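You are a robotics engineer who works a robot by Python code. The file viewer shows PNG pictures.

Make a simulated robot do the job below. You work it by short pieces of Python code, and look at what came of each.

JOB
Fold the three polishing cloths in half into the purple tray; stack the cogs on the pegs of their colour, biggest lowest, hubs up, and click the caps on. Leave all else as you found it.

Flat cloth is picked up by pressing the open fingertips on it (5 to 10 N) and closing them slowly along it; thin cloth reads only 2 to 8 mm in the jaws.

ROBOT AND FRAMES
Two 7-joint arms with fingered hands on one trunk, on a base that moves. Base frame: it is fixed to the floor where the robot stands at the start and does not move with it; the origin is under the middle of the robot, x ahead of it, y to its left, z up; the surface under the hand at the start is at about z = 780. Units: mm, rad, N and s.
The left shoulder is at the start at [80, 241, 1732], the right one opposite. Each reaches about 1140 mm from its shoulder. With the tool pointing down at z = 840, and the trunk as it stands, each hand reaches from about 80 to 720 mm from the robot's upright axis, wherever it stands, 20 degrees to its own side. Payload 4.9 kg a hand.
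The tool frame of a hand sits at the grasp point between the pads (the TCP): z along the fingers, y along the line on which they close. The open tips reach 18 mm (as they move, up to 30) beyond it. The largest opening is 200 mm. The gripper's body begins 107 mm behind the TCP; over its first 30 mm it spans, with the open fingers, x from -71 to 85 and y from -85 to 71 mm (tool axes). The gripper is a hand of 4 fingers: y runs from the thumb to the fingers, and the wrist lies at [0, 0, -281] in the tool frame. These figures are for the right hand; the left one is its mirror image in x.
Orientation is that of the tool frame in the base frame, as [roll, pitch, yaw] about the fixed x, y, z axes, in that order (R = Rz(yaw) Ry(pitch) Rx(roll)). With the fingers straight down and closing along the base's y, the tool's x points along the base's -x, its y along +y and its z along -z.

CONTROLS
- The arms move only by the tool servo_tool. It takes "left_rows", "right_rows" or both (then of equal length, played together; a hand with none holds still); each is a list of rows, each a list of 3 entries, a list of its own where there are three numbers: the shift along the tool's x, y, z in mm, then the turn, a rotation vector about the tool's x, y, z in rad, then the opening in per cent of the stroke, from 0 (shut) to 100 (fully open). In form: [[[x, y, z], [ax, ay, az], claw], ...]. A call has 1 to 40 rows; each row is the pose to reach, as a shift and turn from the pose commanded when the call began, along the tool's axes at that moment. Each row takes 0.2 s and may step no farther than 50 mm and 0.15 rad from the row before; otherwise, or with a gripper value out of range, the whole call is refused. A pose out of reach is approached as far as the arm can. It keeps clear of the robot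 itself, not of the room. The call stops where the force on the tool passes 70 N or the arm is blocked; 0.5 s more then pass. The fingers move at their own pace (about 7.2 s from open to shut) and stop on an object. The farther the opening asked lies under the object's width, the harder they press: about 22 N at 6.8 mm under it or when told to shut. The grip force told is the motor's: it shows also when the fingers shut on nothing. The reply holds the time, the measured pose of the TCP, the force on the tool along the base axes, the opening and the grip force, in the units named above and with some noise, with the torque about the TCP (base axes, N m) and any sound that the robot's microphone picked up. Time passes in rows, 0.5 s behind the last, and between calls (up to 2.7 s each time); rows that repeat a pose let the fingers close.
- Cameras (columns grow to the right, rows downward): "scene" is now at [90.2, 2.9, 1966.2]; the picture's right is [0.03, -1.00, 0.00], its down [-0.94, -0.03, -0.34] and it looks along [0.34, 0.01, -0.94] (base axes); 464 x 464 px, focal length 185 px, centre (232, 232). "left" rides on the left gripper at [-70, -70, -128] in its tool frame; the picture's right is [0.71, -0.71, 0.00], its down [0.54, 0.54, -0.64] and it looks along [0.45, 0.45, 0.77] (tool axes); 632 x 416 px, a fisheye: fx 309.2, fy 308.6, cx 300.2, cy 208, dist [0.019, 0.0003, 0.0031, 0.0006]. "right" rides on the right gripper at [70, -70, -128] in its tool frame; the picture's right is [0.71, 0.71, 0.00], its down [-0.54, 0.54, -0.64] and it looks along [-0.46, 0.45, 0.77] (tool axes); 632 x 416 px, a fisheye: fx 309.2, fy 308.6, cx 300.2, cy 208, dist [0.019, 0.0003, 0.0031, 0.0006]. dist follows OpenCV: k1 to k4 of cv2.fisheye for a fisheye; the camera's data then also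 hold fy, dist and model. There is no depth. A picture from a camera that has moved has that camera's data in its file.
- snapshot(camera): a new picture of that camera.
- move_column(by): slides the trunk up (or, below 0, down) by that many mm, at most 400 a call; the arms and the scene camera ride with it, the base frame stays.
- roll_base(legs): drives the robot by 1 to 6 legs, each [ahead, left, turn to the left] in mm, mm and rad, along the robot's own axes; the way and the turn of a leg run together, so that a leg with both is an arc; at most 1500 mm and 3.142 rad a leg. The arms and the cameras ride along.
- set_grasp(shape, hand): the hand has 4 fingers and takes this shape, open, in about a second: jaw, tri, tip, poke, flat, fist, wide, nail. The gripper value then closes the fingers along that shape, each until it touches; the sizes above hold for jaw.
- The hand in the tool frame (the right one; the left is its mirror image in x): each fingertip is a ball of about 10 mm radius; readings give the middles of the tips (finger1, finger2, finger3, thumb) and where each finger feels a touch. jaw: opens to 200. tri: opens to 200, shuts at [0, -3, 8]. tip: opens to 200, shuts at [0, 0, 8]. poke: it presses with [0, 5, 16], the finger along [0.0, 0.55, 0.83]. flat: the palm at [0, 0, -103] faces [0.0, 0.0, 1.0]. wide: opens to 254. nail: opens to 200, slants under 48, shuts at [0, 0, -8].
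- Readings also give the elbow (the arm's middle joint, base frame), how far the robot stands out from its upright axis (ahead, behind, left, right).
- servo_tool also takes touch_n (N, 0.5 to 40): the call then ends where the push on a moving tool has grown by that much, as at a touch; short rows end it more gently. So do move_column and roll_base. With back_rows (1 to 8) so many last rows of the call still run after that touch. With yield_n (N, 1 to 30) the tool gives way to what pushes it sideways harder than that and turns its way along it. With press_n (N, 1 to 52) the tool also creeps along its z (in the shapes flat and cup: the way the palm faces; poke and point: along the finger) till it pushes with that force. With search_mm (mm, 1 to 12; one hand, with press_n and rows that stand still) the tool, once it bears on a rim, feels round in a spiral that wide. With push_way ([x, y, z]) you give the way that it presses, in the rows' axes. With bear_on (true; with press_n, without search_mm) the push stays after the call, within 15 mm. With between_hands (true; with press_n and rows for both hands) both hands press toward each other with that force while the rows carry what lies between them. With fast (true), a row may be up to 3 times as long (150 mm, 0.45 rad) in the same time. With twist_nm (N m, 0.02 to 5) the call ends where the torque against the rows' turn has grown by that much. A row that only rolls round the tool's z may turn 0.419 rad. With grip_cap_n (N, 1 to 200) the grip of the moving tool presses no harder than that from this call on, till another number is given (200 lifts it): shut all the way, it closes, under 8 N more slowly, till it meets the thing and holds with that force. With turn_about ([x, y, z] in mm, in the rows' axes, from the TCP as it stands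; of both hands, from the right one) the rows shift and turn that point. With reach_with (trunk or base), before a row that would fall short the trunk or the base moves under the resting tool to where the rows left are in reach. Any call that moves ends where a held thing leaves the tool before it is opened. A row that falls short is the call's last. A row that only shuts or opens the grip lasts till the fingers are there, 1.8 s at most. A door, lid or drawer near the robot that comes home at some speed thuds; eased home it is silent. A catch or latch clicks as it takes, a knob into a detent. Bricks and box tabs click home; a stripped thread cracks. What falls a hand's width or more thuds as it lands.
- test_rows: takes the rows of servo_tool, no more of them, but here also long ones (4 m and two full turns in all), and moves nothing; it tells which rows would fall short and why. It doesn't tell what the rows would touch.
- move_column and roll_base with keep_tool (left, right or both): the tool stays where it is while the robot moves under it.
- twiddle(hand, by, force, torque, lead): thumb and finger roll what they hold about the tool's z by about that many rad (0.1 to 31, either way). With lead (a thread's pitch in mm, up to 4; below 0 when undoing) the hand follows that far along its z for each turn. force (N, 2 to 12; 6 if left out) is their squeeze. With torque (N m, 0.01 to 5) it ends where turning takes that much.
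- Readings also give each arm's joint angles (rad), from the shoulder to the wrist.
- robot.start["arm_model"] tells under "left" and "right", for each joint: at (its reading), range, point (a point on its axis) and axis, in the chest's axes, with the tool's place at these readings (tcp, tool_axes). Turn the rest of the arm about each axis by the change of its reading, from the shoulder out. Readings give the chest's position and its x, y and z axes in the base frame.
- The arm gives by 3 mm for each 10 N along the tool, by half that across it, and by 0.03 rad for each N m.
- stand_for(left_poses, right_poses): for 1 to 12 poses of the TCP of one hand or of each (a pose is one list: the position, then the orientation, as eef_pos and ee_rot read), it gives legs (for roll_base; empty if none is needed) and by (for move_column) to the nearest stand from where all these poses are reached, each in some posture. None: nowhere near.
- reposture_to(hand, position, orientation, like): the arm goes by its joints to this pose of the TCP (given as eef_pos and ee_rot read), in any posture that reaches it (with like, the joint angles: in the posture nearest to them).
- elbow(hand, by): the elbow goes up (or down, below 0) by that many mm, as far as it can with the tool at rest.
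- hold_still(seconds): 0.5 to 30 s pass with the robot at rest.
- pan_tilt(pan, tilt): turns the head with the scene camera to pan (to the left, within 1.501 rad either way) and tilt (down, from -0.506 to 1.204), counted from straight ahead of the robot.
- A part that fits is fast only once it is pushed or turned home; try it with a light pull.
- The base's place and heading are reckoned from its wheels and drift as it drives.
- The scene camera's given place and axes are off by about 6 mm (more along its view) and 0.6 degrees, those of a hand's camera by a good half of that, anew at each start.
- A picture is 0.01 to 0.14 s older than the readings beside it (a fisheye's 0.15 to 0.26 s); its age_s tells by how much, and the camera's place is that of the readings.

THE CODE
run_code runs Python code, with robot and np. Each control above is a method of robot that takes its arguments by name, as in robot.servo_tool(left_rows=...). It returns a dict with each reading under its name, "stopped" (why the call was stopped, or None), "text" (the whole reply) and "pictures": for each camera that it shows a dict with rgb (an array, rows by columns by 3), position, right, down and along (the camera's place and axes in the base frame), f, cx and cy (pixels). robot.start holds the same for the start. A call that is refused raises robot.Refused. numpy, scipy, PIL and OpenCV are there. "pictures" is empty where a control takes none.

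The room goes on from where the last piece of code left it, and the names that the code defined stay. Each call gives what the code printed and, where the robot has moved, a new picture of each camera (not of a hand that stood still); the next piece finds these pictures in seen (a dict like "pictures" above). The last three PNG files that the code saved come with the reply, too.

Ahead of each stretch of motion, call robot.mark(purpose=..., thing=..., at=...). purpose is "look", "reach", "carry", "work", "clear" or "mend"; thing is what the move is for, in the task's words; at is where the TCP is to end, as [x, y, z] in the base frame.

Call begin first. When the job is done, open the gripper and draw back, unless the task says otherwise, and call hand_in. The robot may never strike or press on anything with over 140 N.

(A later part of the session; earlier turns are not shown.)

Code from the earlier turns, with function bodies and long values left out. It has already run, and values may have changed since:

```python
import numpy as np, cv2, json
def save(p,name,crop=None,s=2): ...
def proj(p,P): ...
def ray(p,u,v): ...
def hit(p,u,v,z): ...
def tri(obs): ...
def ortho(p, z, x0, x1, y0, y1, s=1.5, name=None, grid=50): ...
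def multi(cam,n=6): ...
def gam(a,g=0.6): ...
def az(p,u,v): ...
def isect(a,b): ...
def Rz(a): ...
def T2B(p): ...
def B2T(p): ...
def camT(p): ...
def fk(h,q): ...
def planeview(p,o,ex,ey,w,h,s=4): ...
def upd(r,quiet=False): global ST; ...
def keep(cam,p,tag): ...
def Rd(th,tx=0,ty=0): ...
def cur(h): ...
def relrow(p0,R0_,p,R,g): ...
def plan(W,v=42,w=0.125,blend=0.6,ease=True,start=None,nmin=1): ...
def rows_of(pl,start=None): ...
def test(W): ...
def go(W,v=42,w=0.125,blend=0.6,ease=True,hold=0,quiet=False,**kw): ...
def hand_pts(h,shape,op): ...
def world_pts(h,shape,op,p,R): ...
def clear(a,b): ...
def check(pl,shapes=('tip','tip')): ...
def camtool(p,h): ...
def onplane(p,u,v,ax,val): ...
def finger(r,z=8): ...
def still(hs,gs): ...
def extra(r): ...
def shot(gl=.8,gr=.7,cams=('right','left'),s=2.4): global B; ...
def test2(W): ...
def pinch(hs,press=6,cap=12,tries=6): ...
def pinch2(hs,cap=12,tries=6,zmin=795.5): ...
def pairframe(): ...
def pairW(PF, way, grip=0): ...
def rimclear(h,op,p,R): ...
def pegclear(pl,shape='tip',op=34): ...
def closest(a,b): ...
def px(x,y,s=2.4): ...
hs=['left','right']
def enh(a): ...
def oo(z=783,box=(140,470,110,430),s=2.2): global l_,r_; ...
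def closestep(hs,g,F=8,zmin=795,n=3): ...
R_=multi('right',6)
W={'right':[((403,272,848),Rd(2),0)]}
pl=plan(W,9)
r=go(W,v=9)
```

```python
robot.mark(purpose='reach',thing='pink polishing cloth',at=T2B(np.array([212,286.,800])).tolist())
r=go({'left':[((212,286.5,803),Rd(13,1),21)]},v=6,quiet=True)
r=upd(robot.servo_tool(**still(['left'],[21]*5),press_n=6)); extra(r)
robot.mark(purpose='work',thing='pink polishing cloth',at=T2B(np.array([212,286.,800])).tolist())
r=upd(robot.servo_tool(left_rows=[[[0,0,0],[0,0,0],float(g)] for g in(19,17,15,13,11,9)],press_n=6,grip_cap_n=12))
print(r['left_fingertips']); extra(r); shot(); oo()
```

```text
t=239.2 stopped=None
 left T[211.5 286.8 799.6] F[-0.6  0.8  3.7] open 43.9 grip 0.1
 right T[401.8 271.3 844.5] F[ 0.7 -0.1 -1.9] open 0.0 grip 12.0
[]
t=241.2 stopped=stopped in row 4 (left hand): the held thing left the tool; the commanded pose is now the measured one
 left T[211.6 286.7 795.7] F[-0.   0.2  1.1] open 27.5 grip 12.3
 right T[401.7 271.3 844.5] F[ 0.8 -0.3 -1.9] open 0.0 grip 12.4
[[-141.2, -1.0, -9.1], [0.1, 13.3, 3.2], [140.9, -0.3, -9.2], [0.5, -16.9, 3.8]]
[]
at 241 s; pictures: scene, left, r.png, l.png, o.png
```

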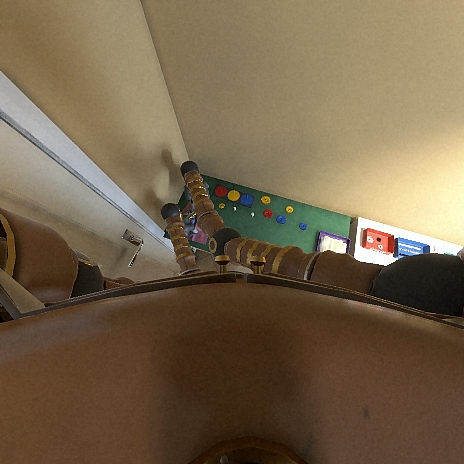

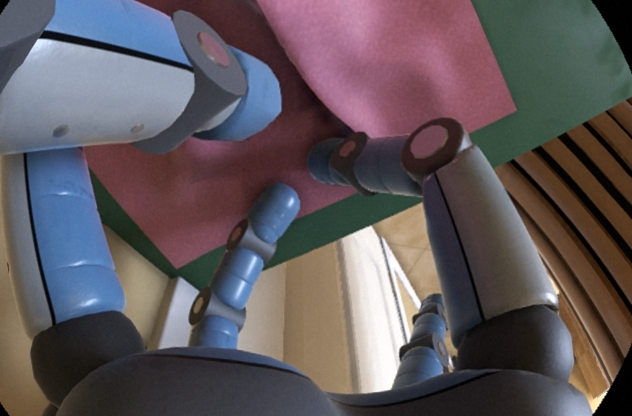

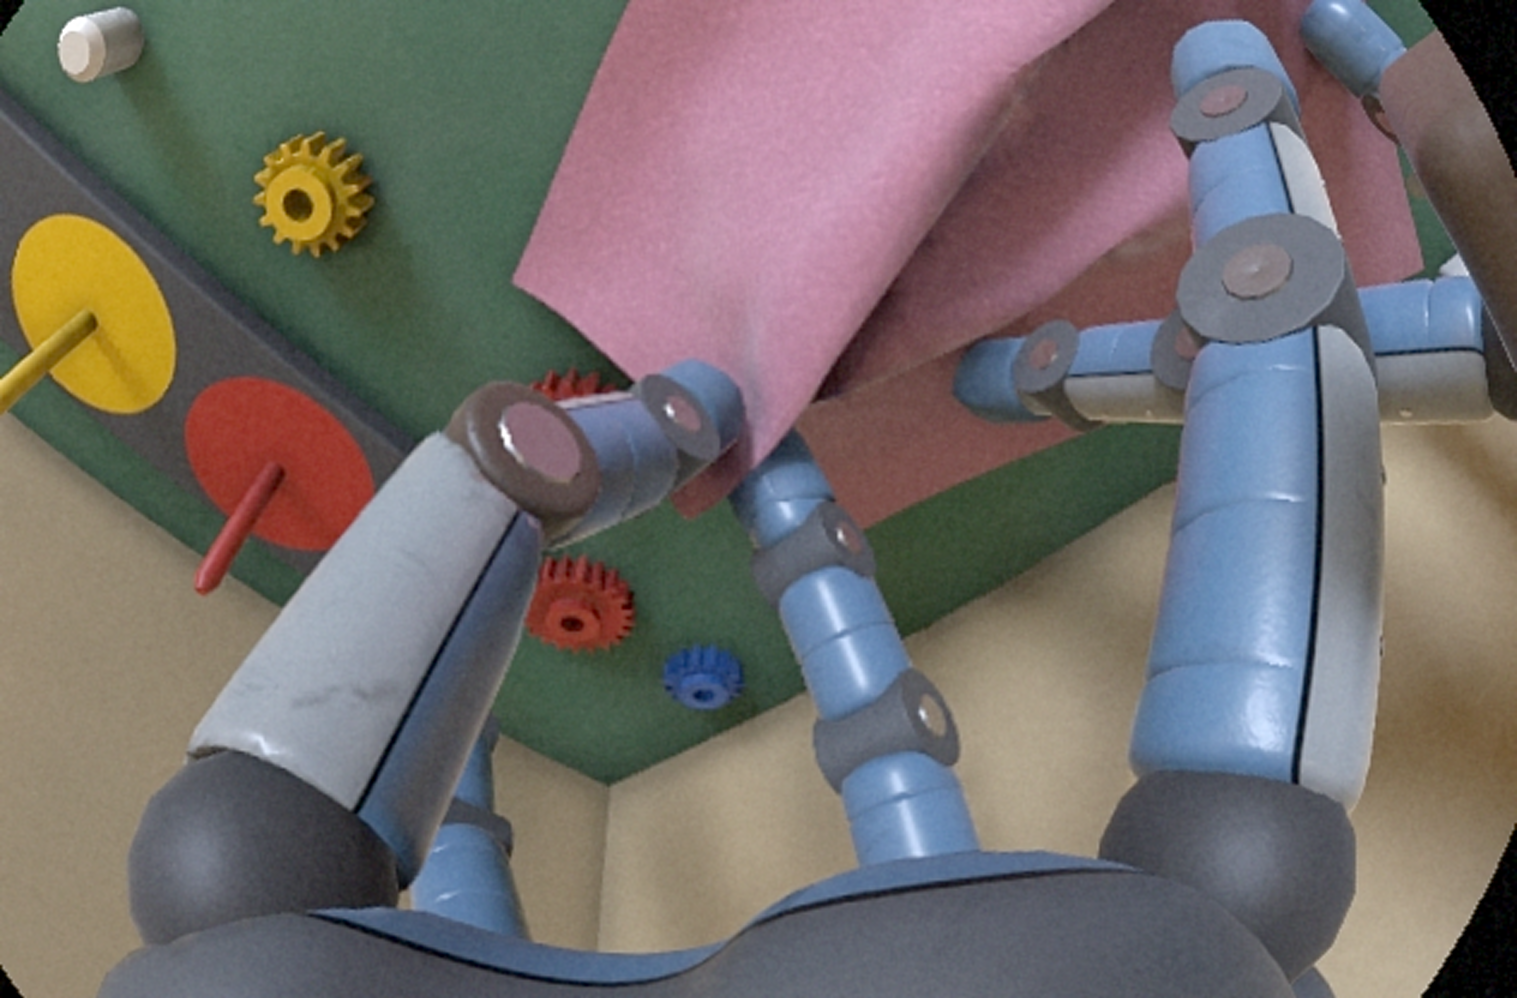

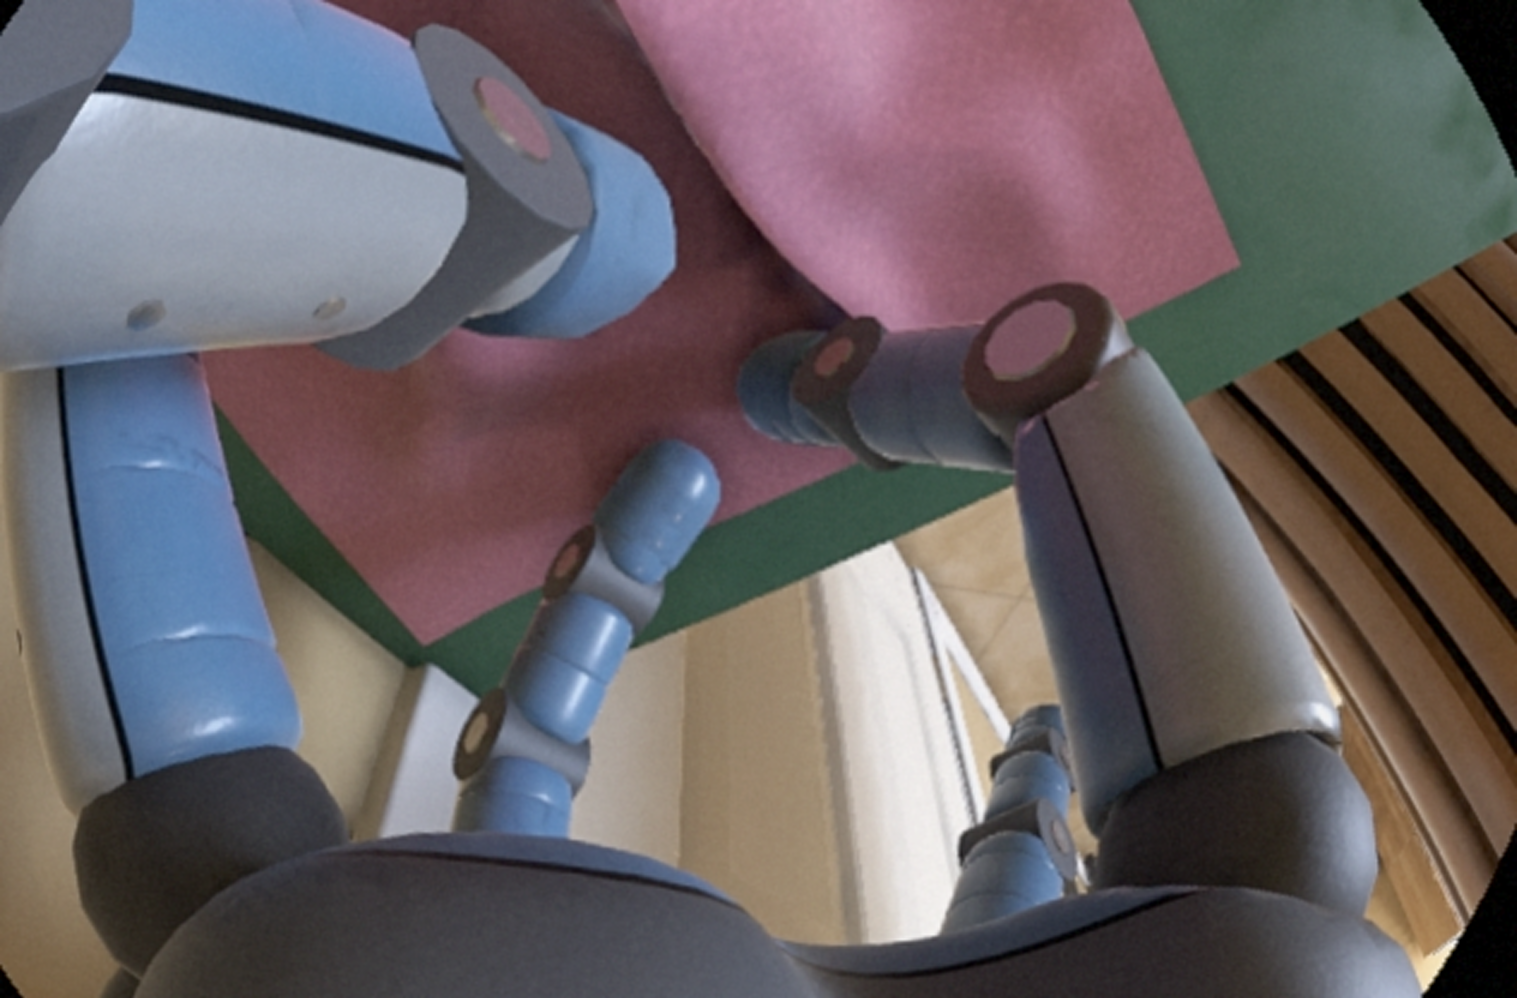

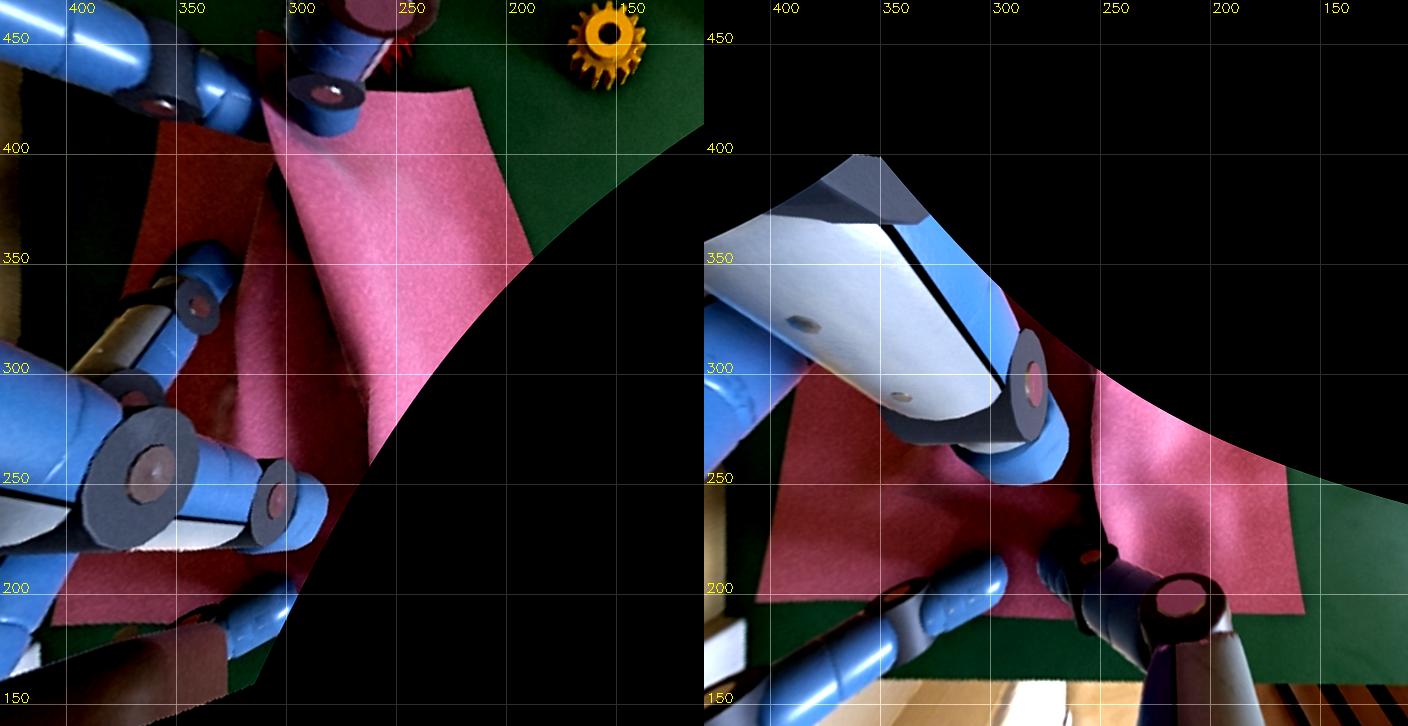

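```python
robot.mark(purpose='mend',thing='pink polishing cloth',at=T2B(np.array([214,295.,799])).tolist())
W={'left':[((212,288,806),Rd(13,.5),33),((214,295,807),Rd(13),33),((214,295,803),Rd(13),33)]}
pl=plan(W,4,.1,.6); check(pl)
r=go(W,v=4); print(r['left_fingertips'])
if not r['stopped']:
    r=upd(robot.servo_tool(**still(['left'],[33]*6),press_n=10)); extra(r)
    r=upd(robot.servo_tool(left_rows=[[[0,0,1.0],[0,0,0],20.]]*2,grip_cap_n=12))
print(r['left_fingertips']); extra(r); shot(); oo()
```

```text
rows 7 min hands/far wall/left wall/table [-1. 71. 35. -4.] [6 0 6 0]
t=243.2 stopped=None
 left T[213.8 294.5 802.3] F[ 0.4 -0.3  2. ] open 66.3 grip 0.0
 right T[401.9 271.3 844.5] F[ 0.8 -0.3 -1.8] open 0.0 grip 11.6
[[-145.9, -0.1, -13.2], [-0.2, 42.0, 7.2], [144.4, -0.1, -13.0], [-0.2, -42.4, 7.3]]
t=244.9 stopped=None
 left T[213.8 294.7 799.9] F[-1.7 -1.4 12.1] open 66.0 grip 0.0
 right T[401.6 271.1 844.6] F[ 0.8 -0.3 -1.8] open 0.0 grip 12.2
[]
t=245.8 stopped=None
 left T[214.4 293.2 797.4] F[ 0.  -1.3  2.2] open 49.0 grip 12.4
 right T[402.  271.3 844.4] F[ 0.8 -0.2 -1.8] open 0.0 grip 11.9
[[-142.1, 0.6, -9.2], [-0.2, 25.7, 3.9], [140.3, 0.1, -9.2], [0.2, -28.4, 5.2]]
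[]
at 246 s; pictures: scene, left, r.png, l.png, o.png
```

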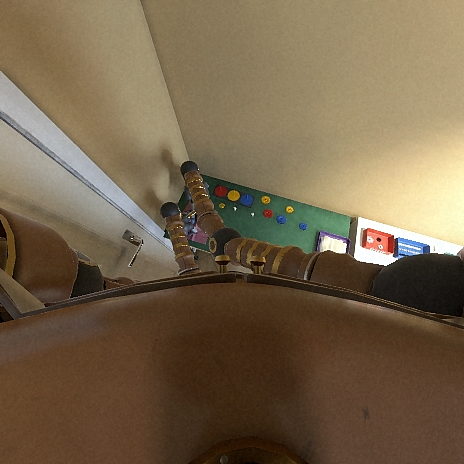

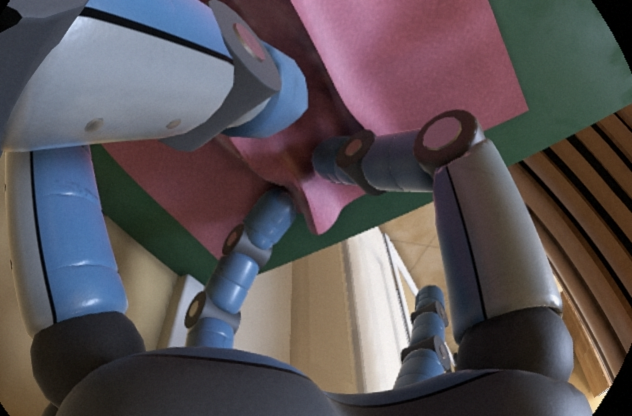

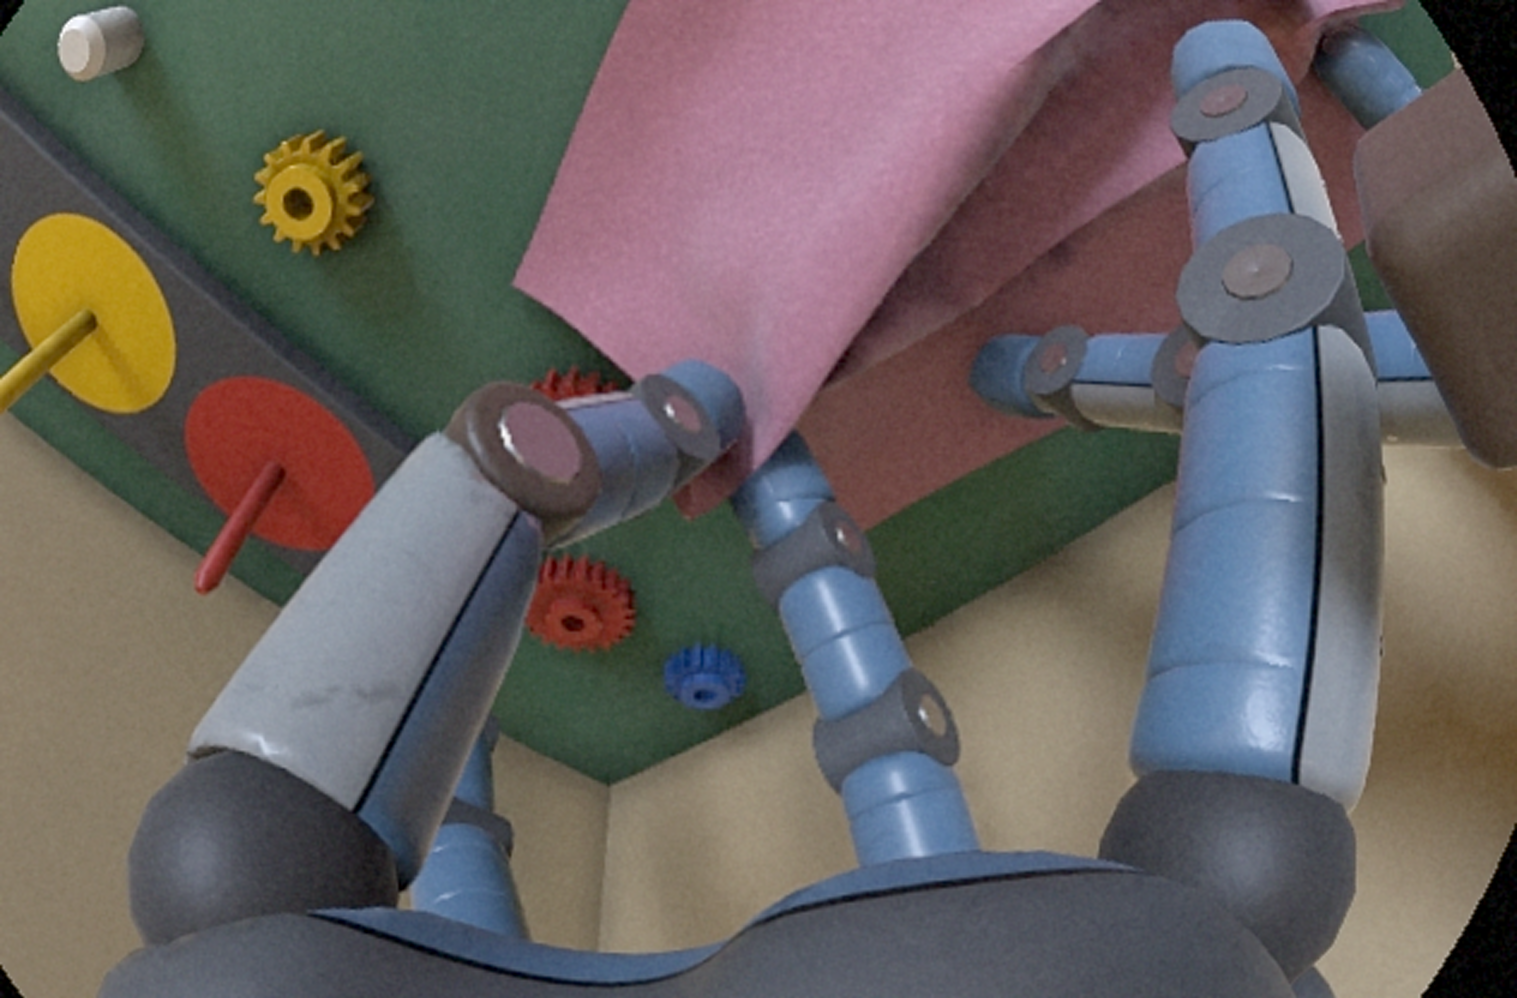

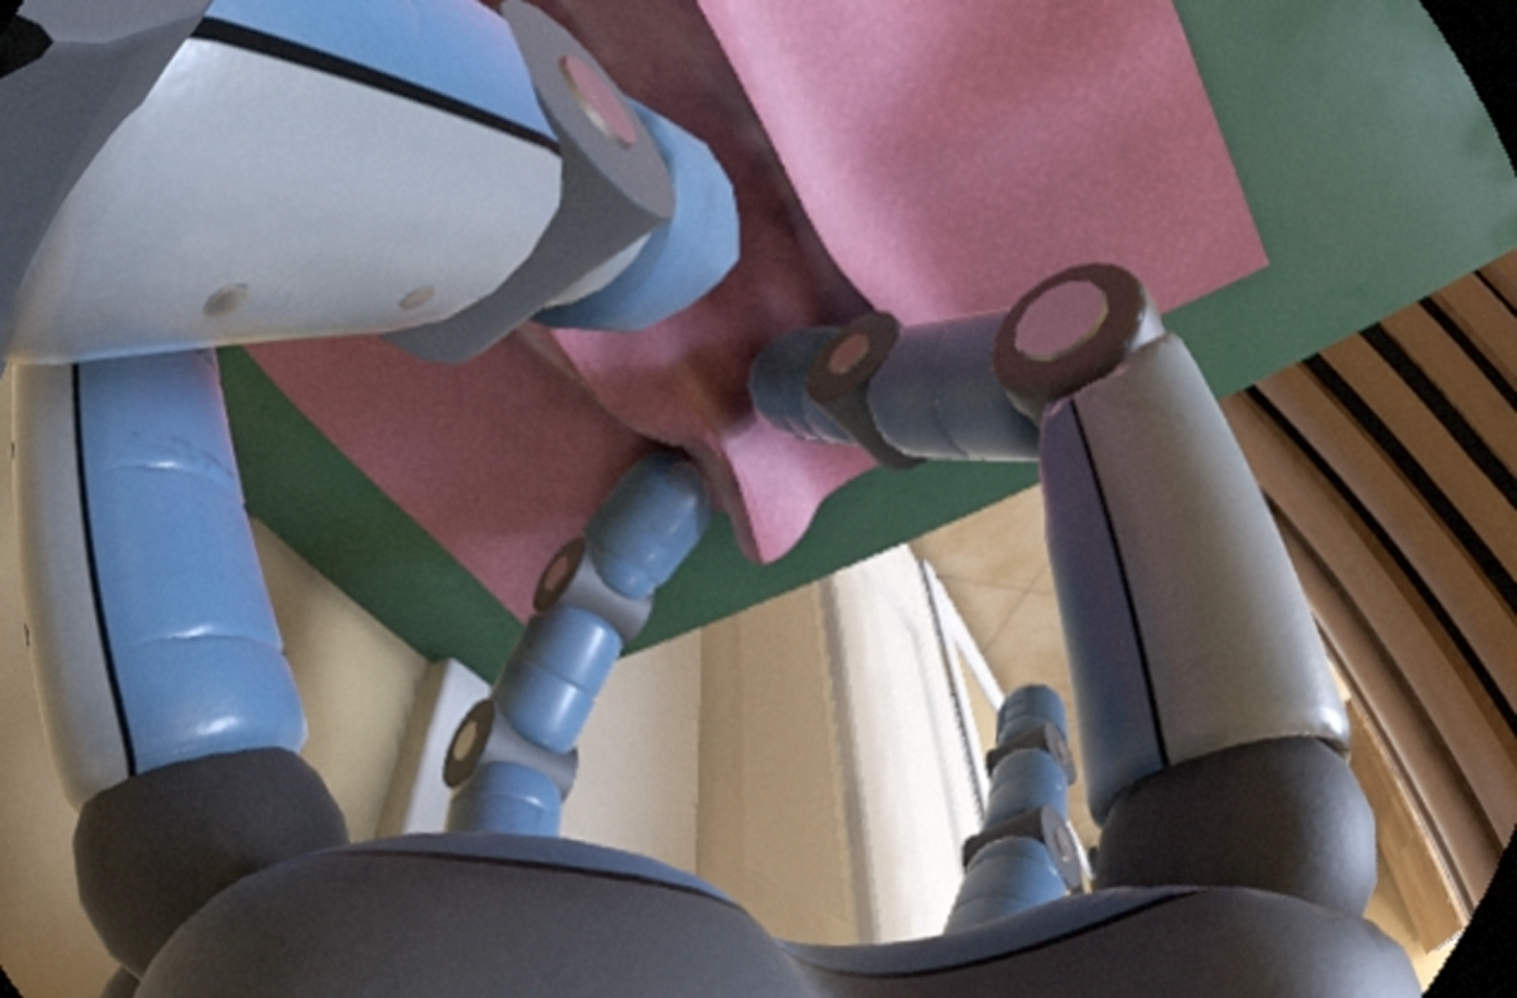

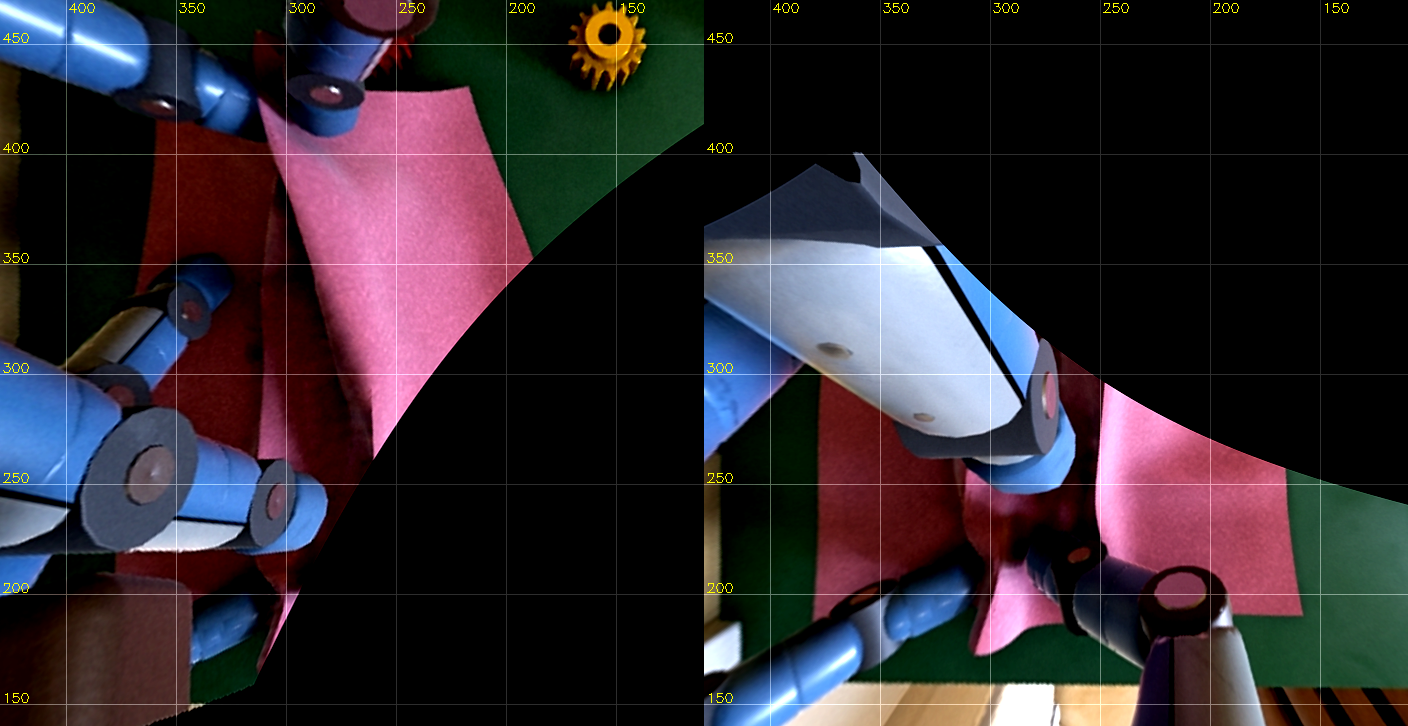

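```python
robot.mark(purpose='mend',thing='pink polishing cloth',at=T2B(np.array([206,283.,803])).tolist())
pr_,Rr=cur('right')
W={'left':[((213,292,805.5),Rd(13,-1),27),((207,283,808),Rd(13,-3),27),((207,283,804),Rd(13,-3),27)],
   'right':[((401.8,270.5,845),Rd(8),0),((401.8,269,845),Rd(13),0),((401.8,269,845),Rd(13),0)]}
pl=plan(W,6,.06,.6); print(check(pl)[:,0].round())
r=go(W,v=6,w=.06); print(r['left_fingertips'],r['right_fingertips']); extra(r); shot(); oo()
```

```text
rows 6 min hands/far wall/left wall/table [-4. 71. 39. -2.] [1 0 0 0]
[-2. -4. -3. -1. -1. -1.]
t=247.8 stopped=None
 left T[206.6 284.5 802.4] F[ 0.2 -0.6  2.1] open 53.0 grip 0.0
 right T[402.1 269.3 845.3] F[ 0.  -0.6 -2. ] open 0.0 grip 12.1
[[-145.6, 0.2, -12.5], [0.4, 36.5, 8.1], [146.7, 0.1, -12.7], [0.5, -36.6, 8.1]] [[125.8, -0.5, 1.3], [-0.2, 10.4, 11.4], [-116.6, 0.4, 7.2], [-0.4, -10.2, 9.8]]
[]
at 248 s; pictures: scene, right, left, r.png, l.png, o.png
```

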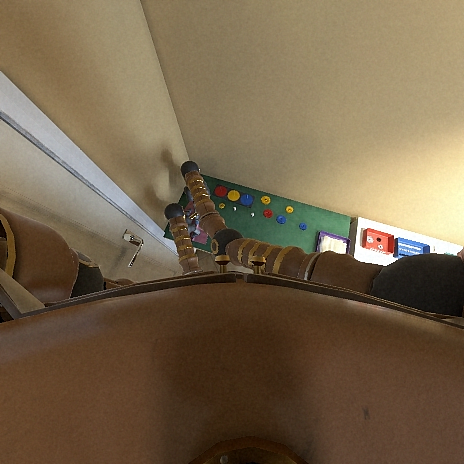

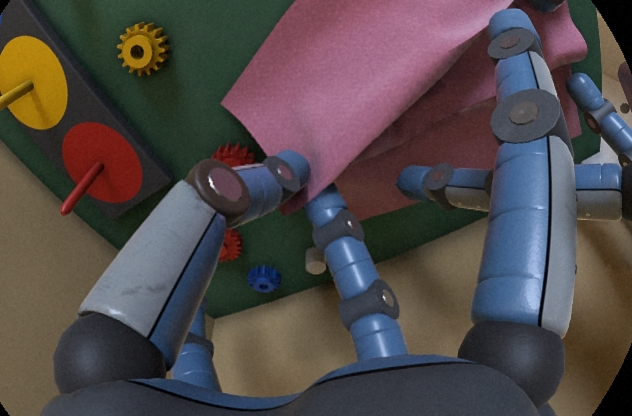

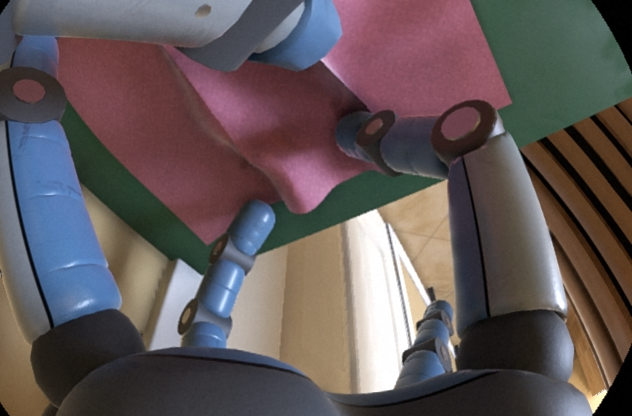

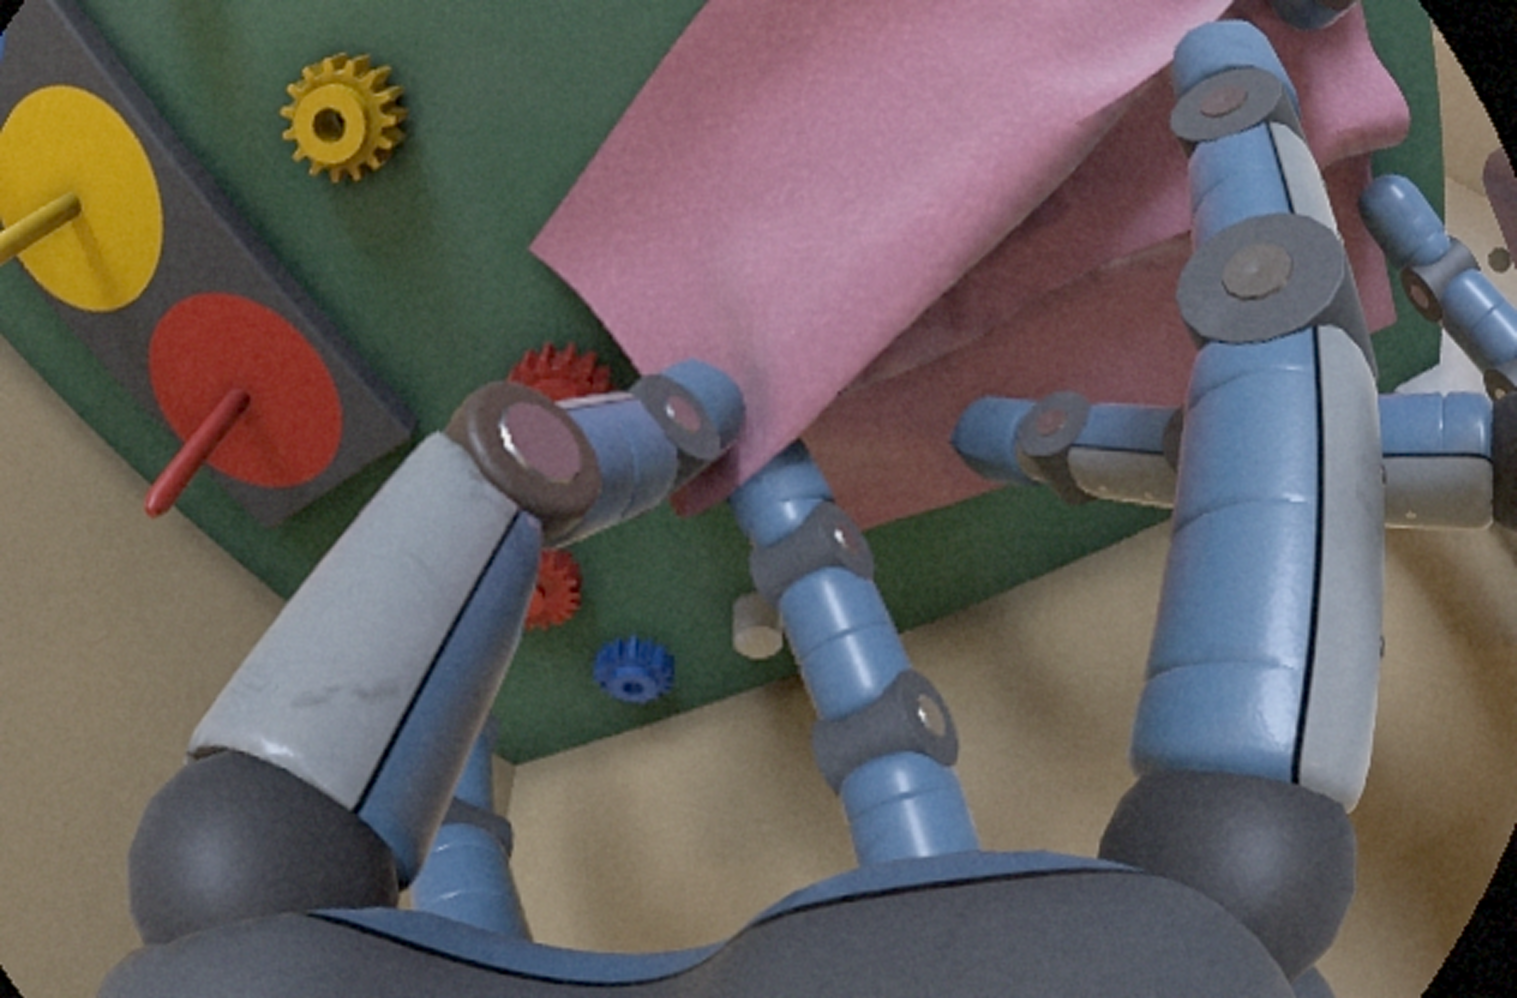

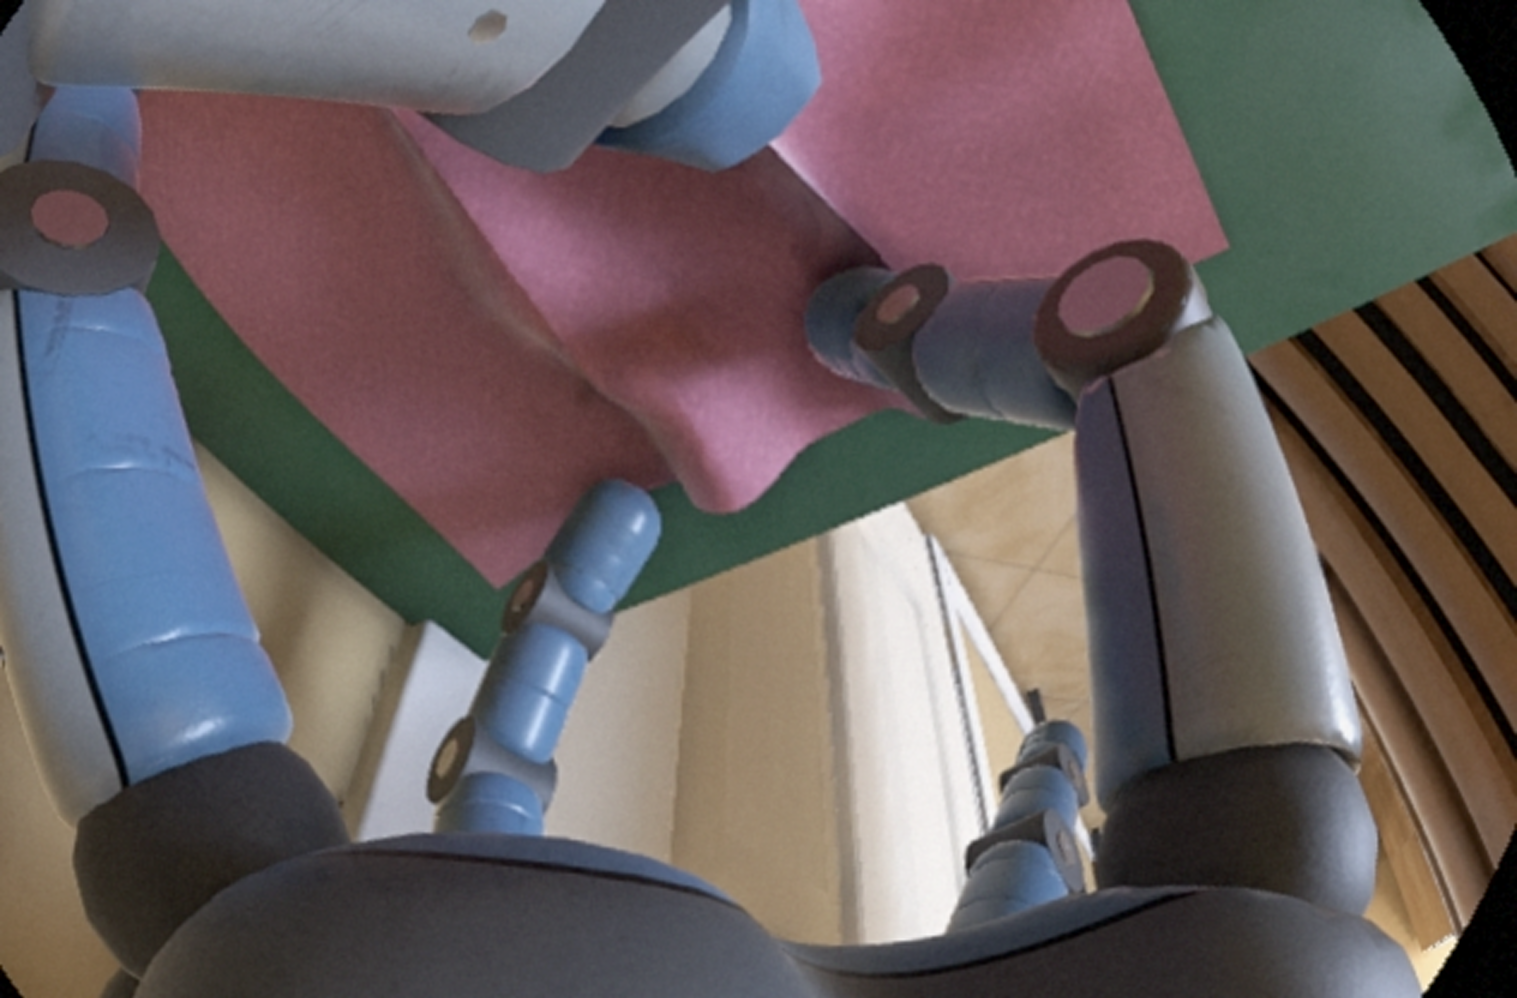

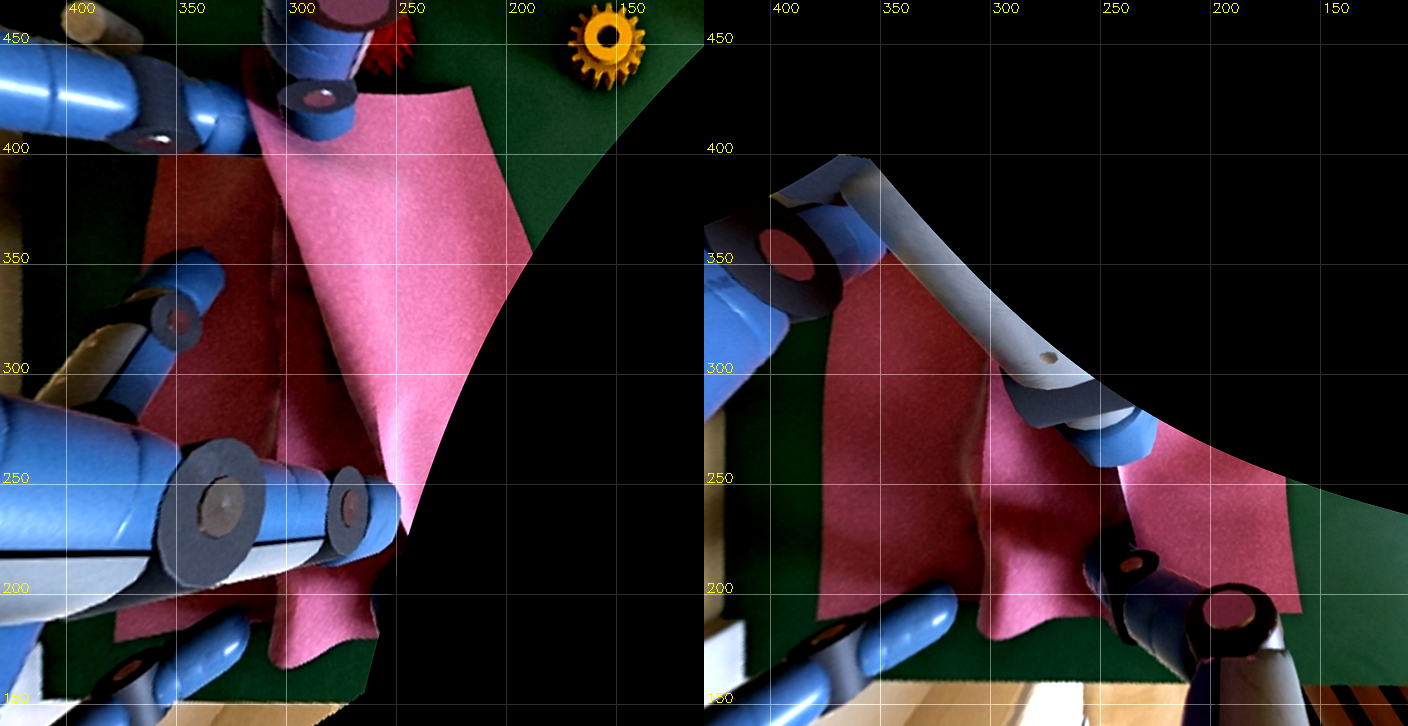

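```python
robot.mark(purpose='work',thing='pink polishing cloth',at=T2B(np.array([208,305.,802])).tolist())
pl_,Rl=cur('left')
N=10; L=[]
for i in range(1,N+1):
    f=i/N
    L.append(relrow(pl_,Rl,np.array([206.6+2*f,284.5+20*f,801.9-0.4*f]),Rd(13,-3+1.5*f),max(0,26.5*(1-f)-1)))
L+= [L[-1]]*2
r=upd(robot.servo_tool(left_rows=L,grip_cap_n=12))
print(r['left_fingertips']); extra(r); shot(); oo()
```

```text
t=250.8 stopped=None
 left T[208.6 304.5 801.3] F[-0.2  0.3  1.5] open 8.8 grip 11.9
 right T[401.7 269.1 845.2] F[ 0.5  0.2 -0.7] open 0.0 grip 11.9
[[-141.0, 0.5, -8.0], [0.4, -0.9, 6.1], [138.7, -0.1, -5.5], [0.3, -19.8, 7.5]]
[]
at 254 s; pictures: scene, left, r.png, l.png, o.png
```

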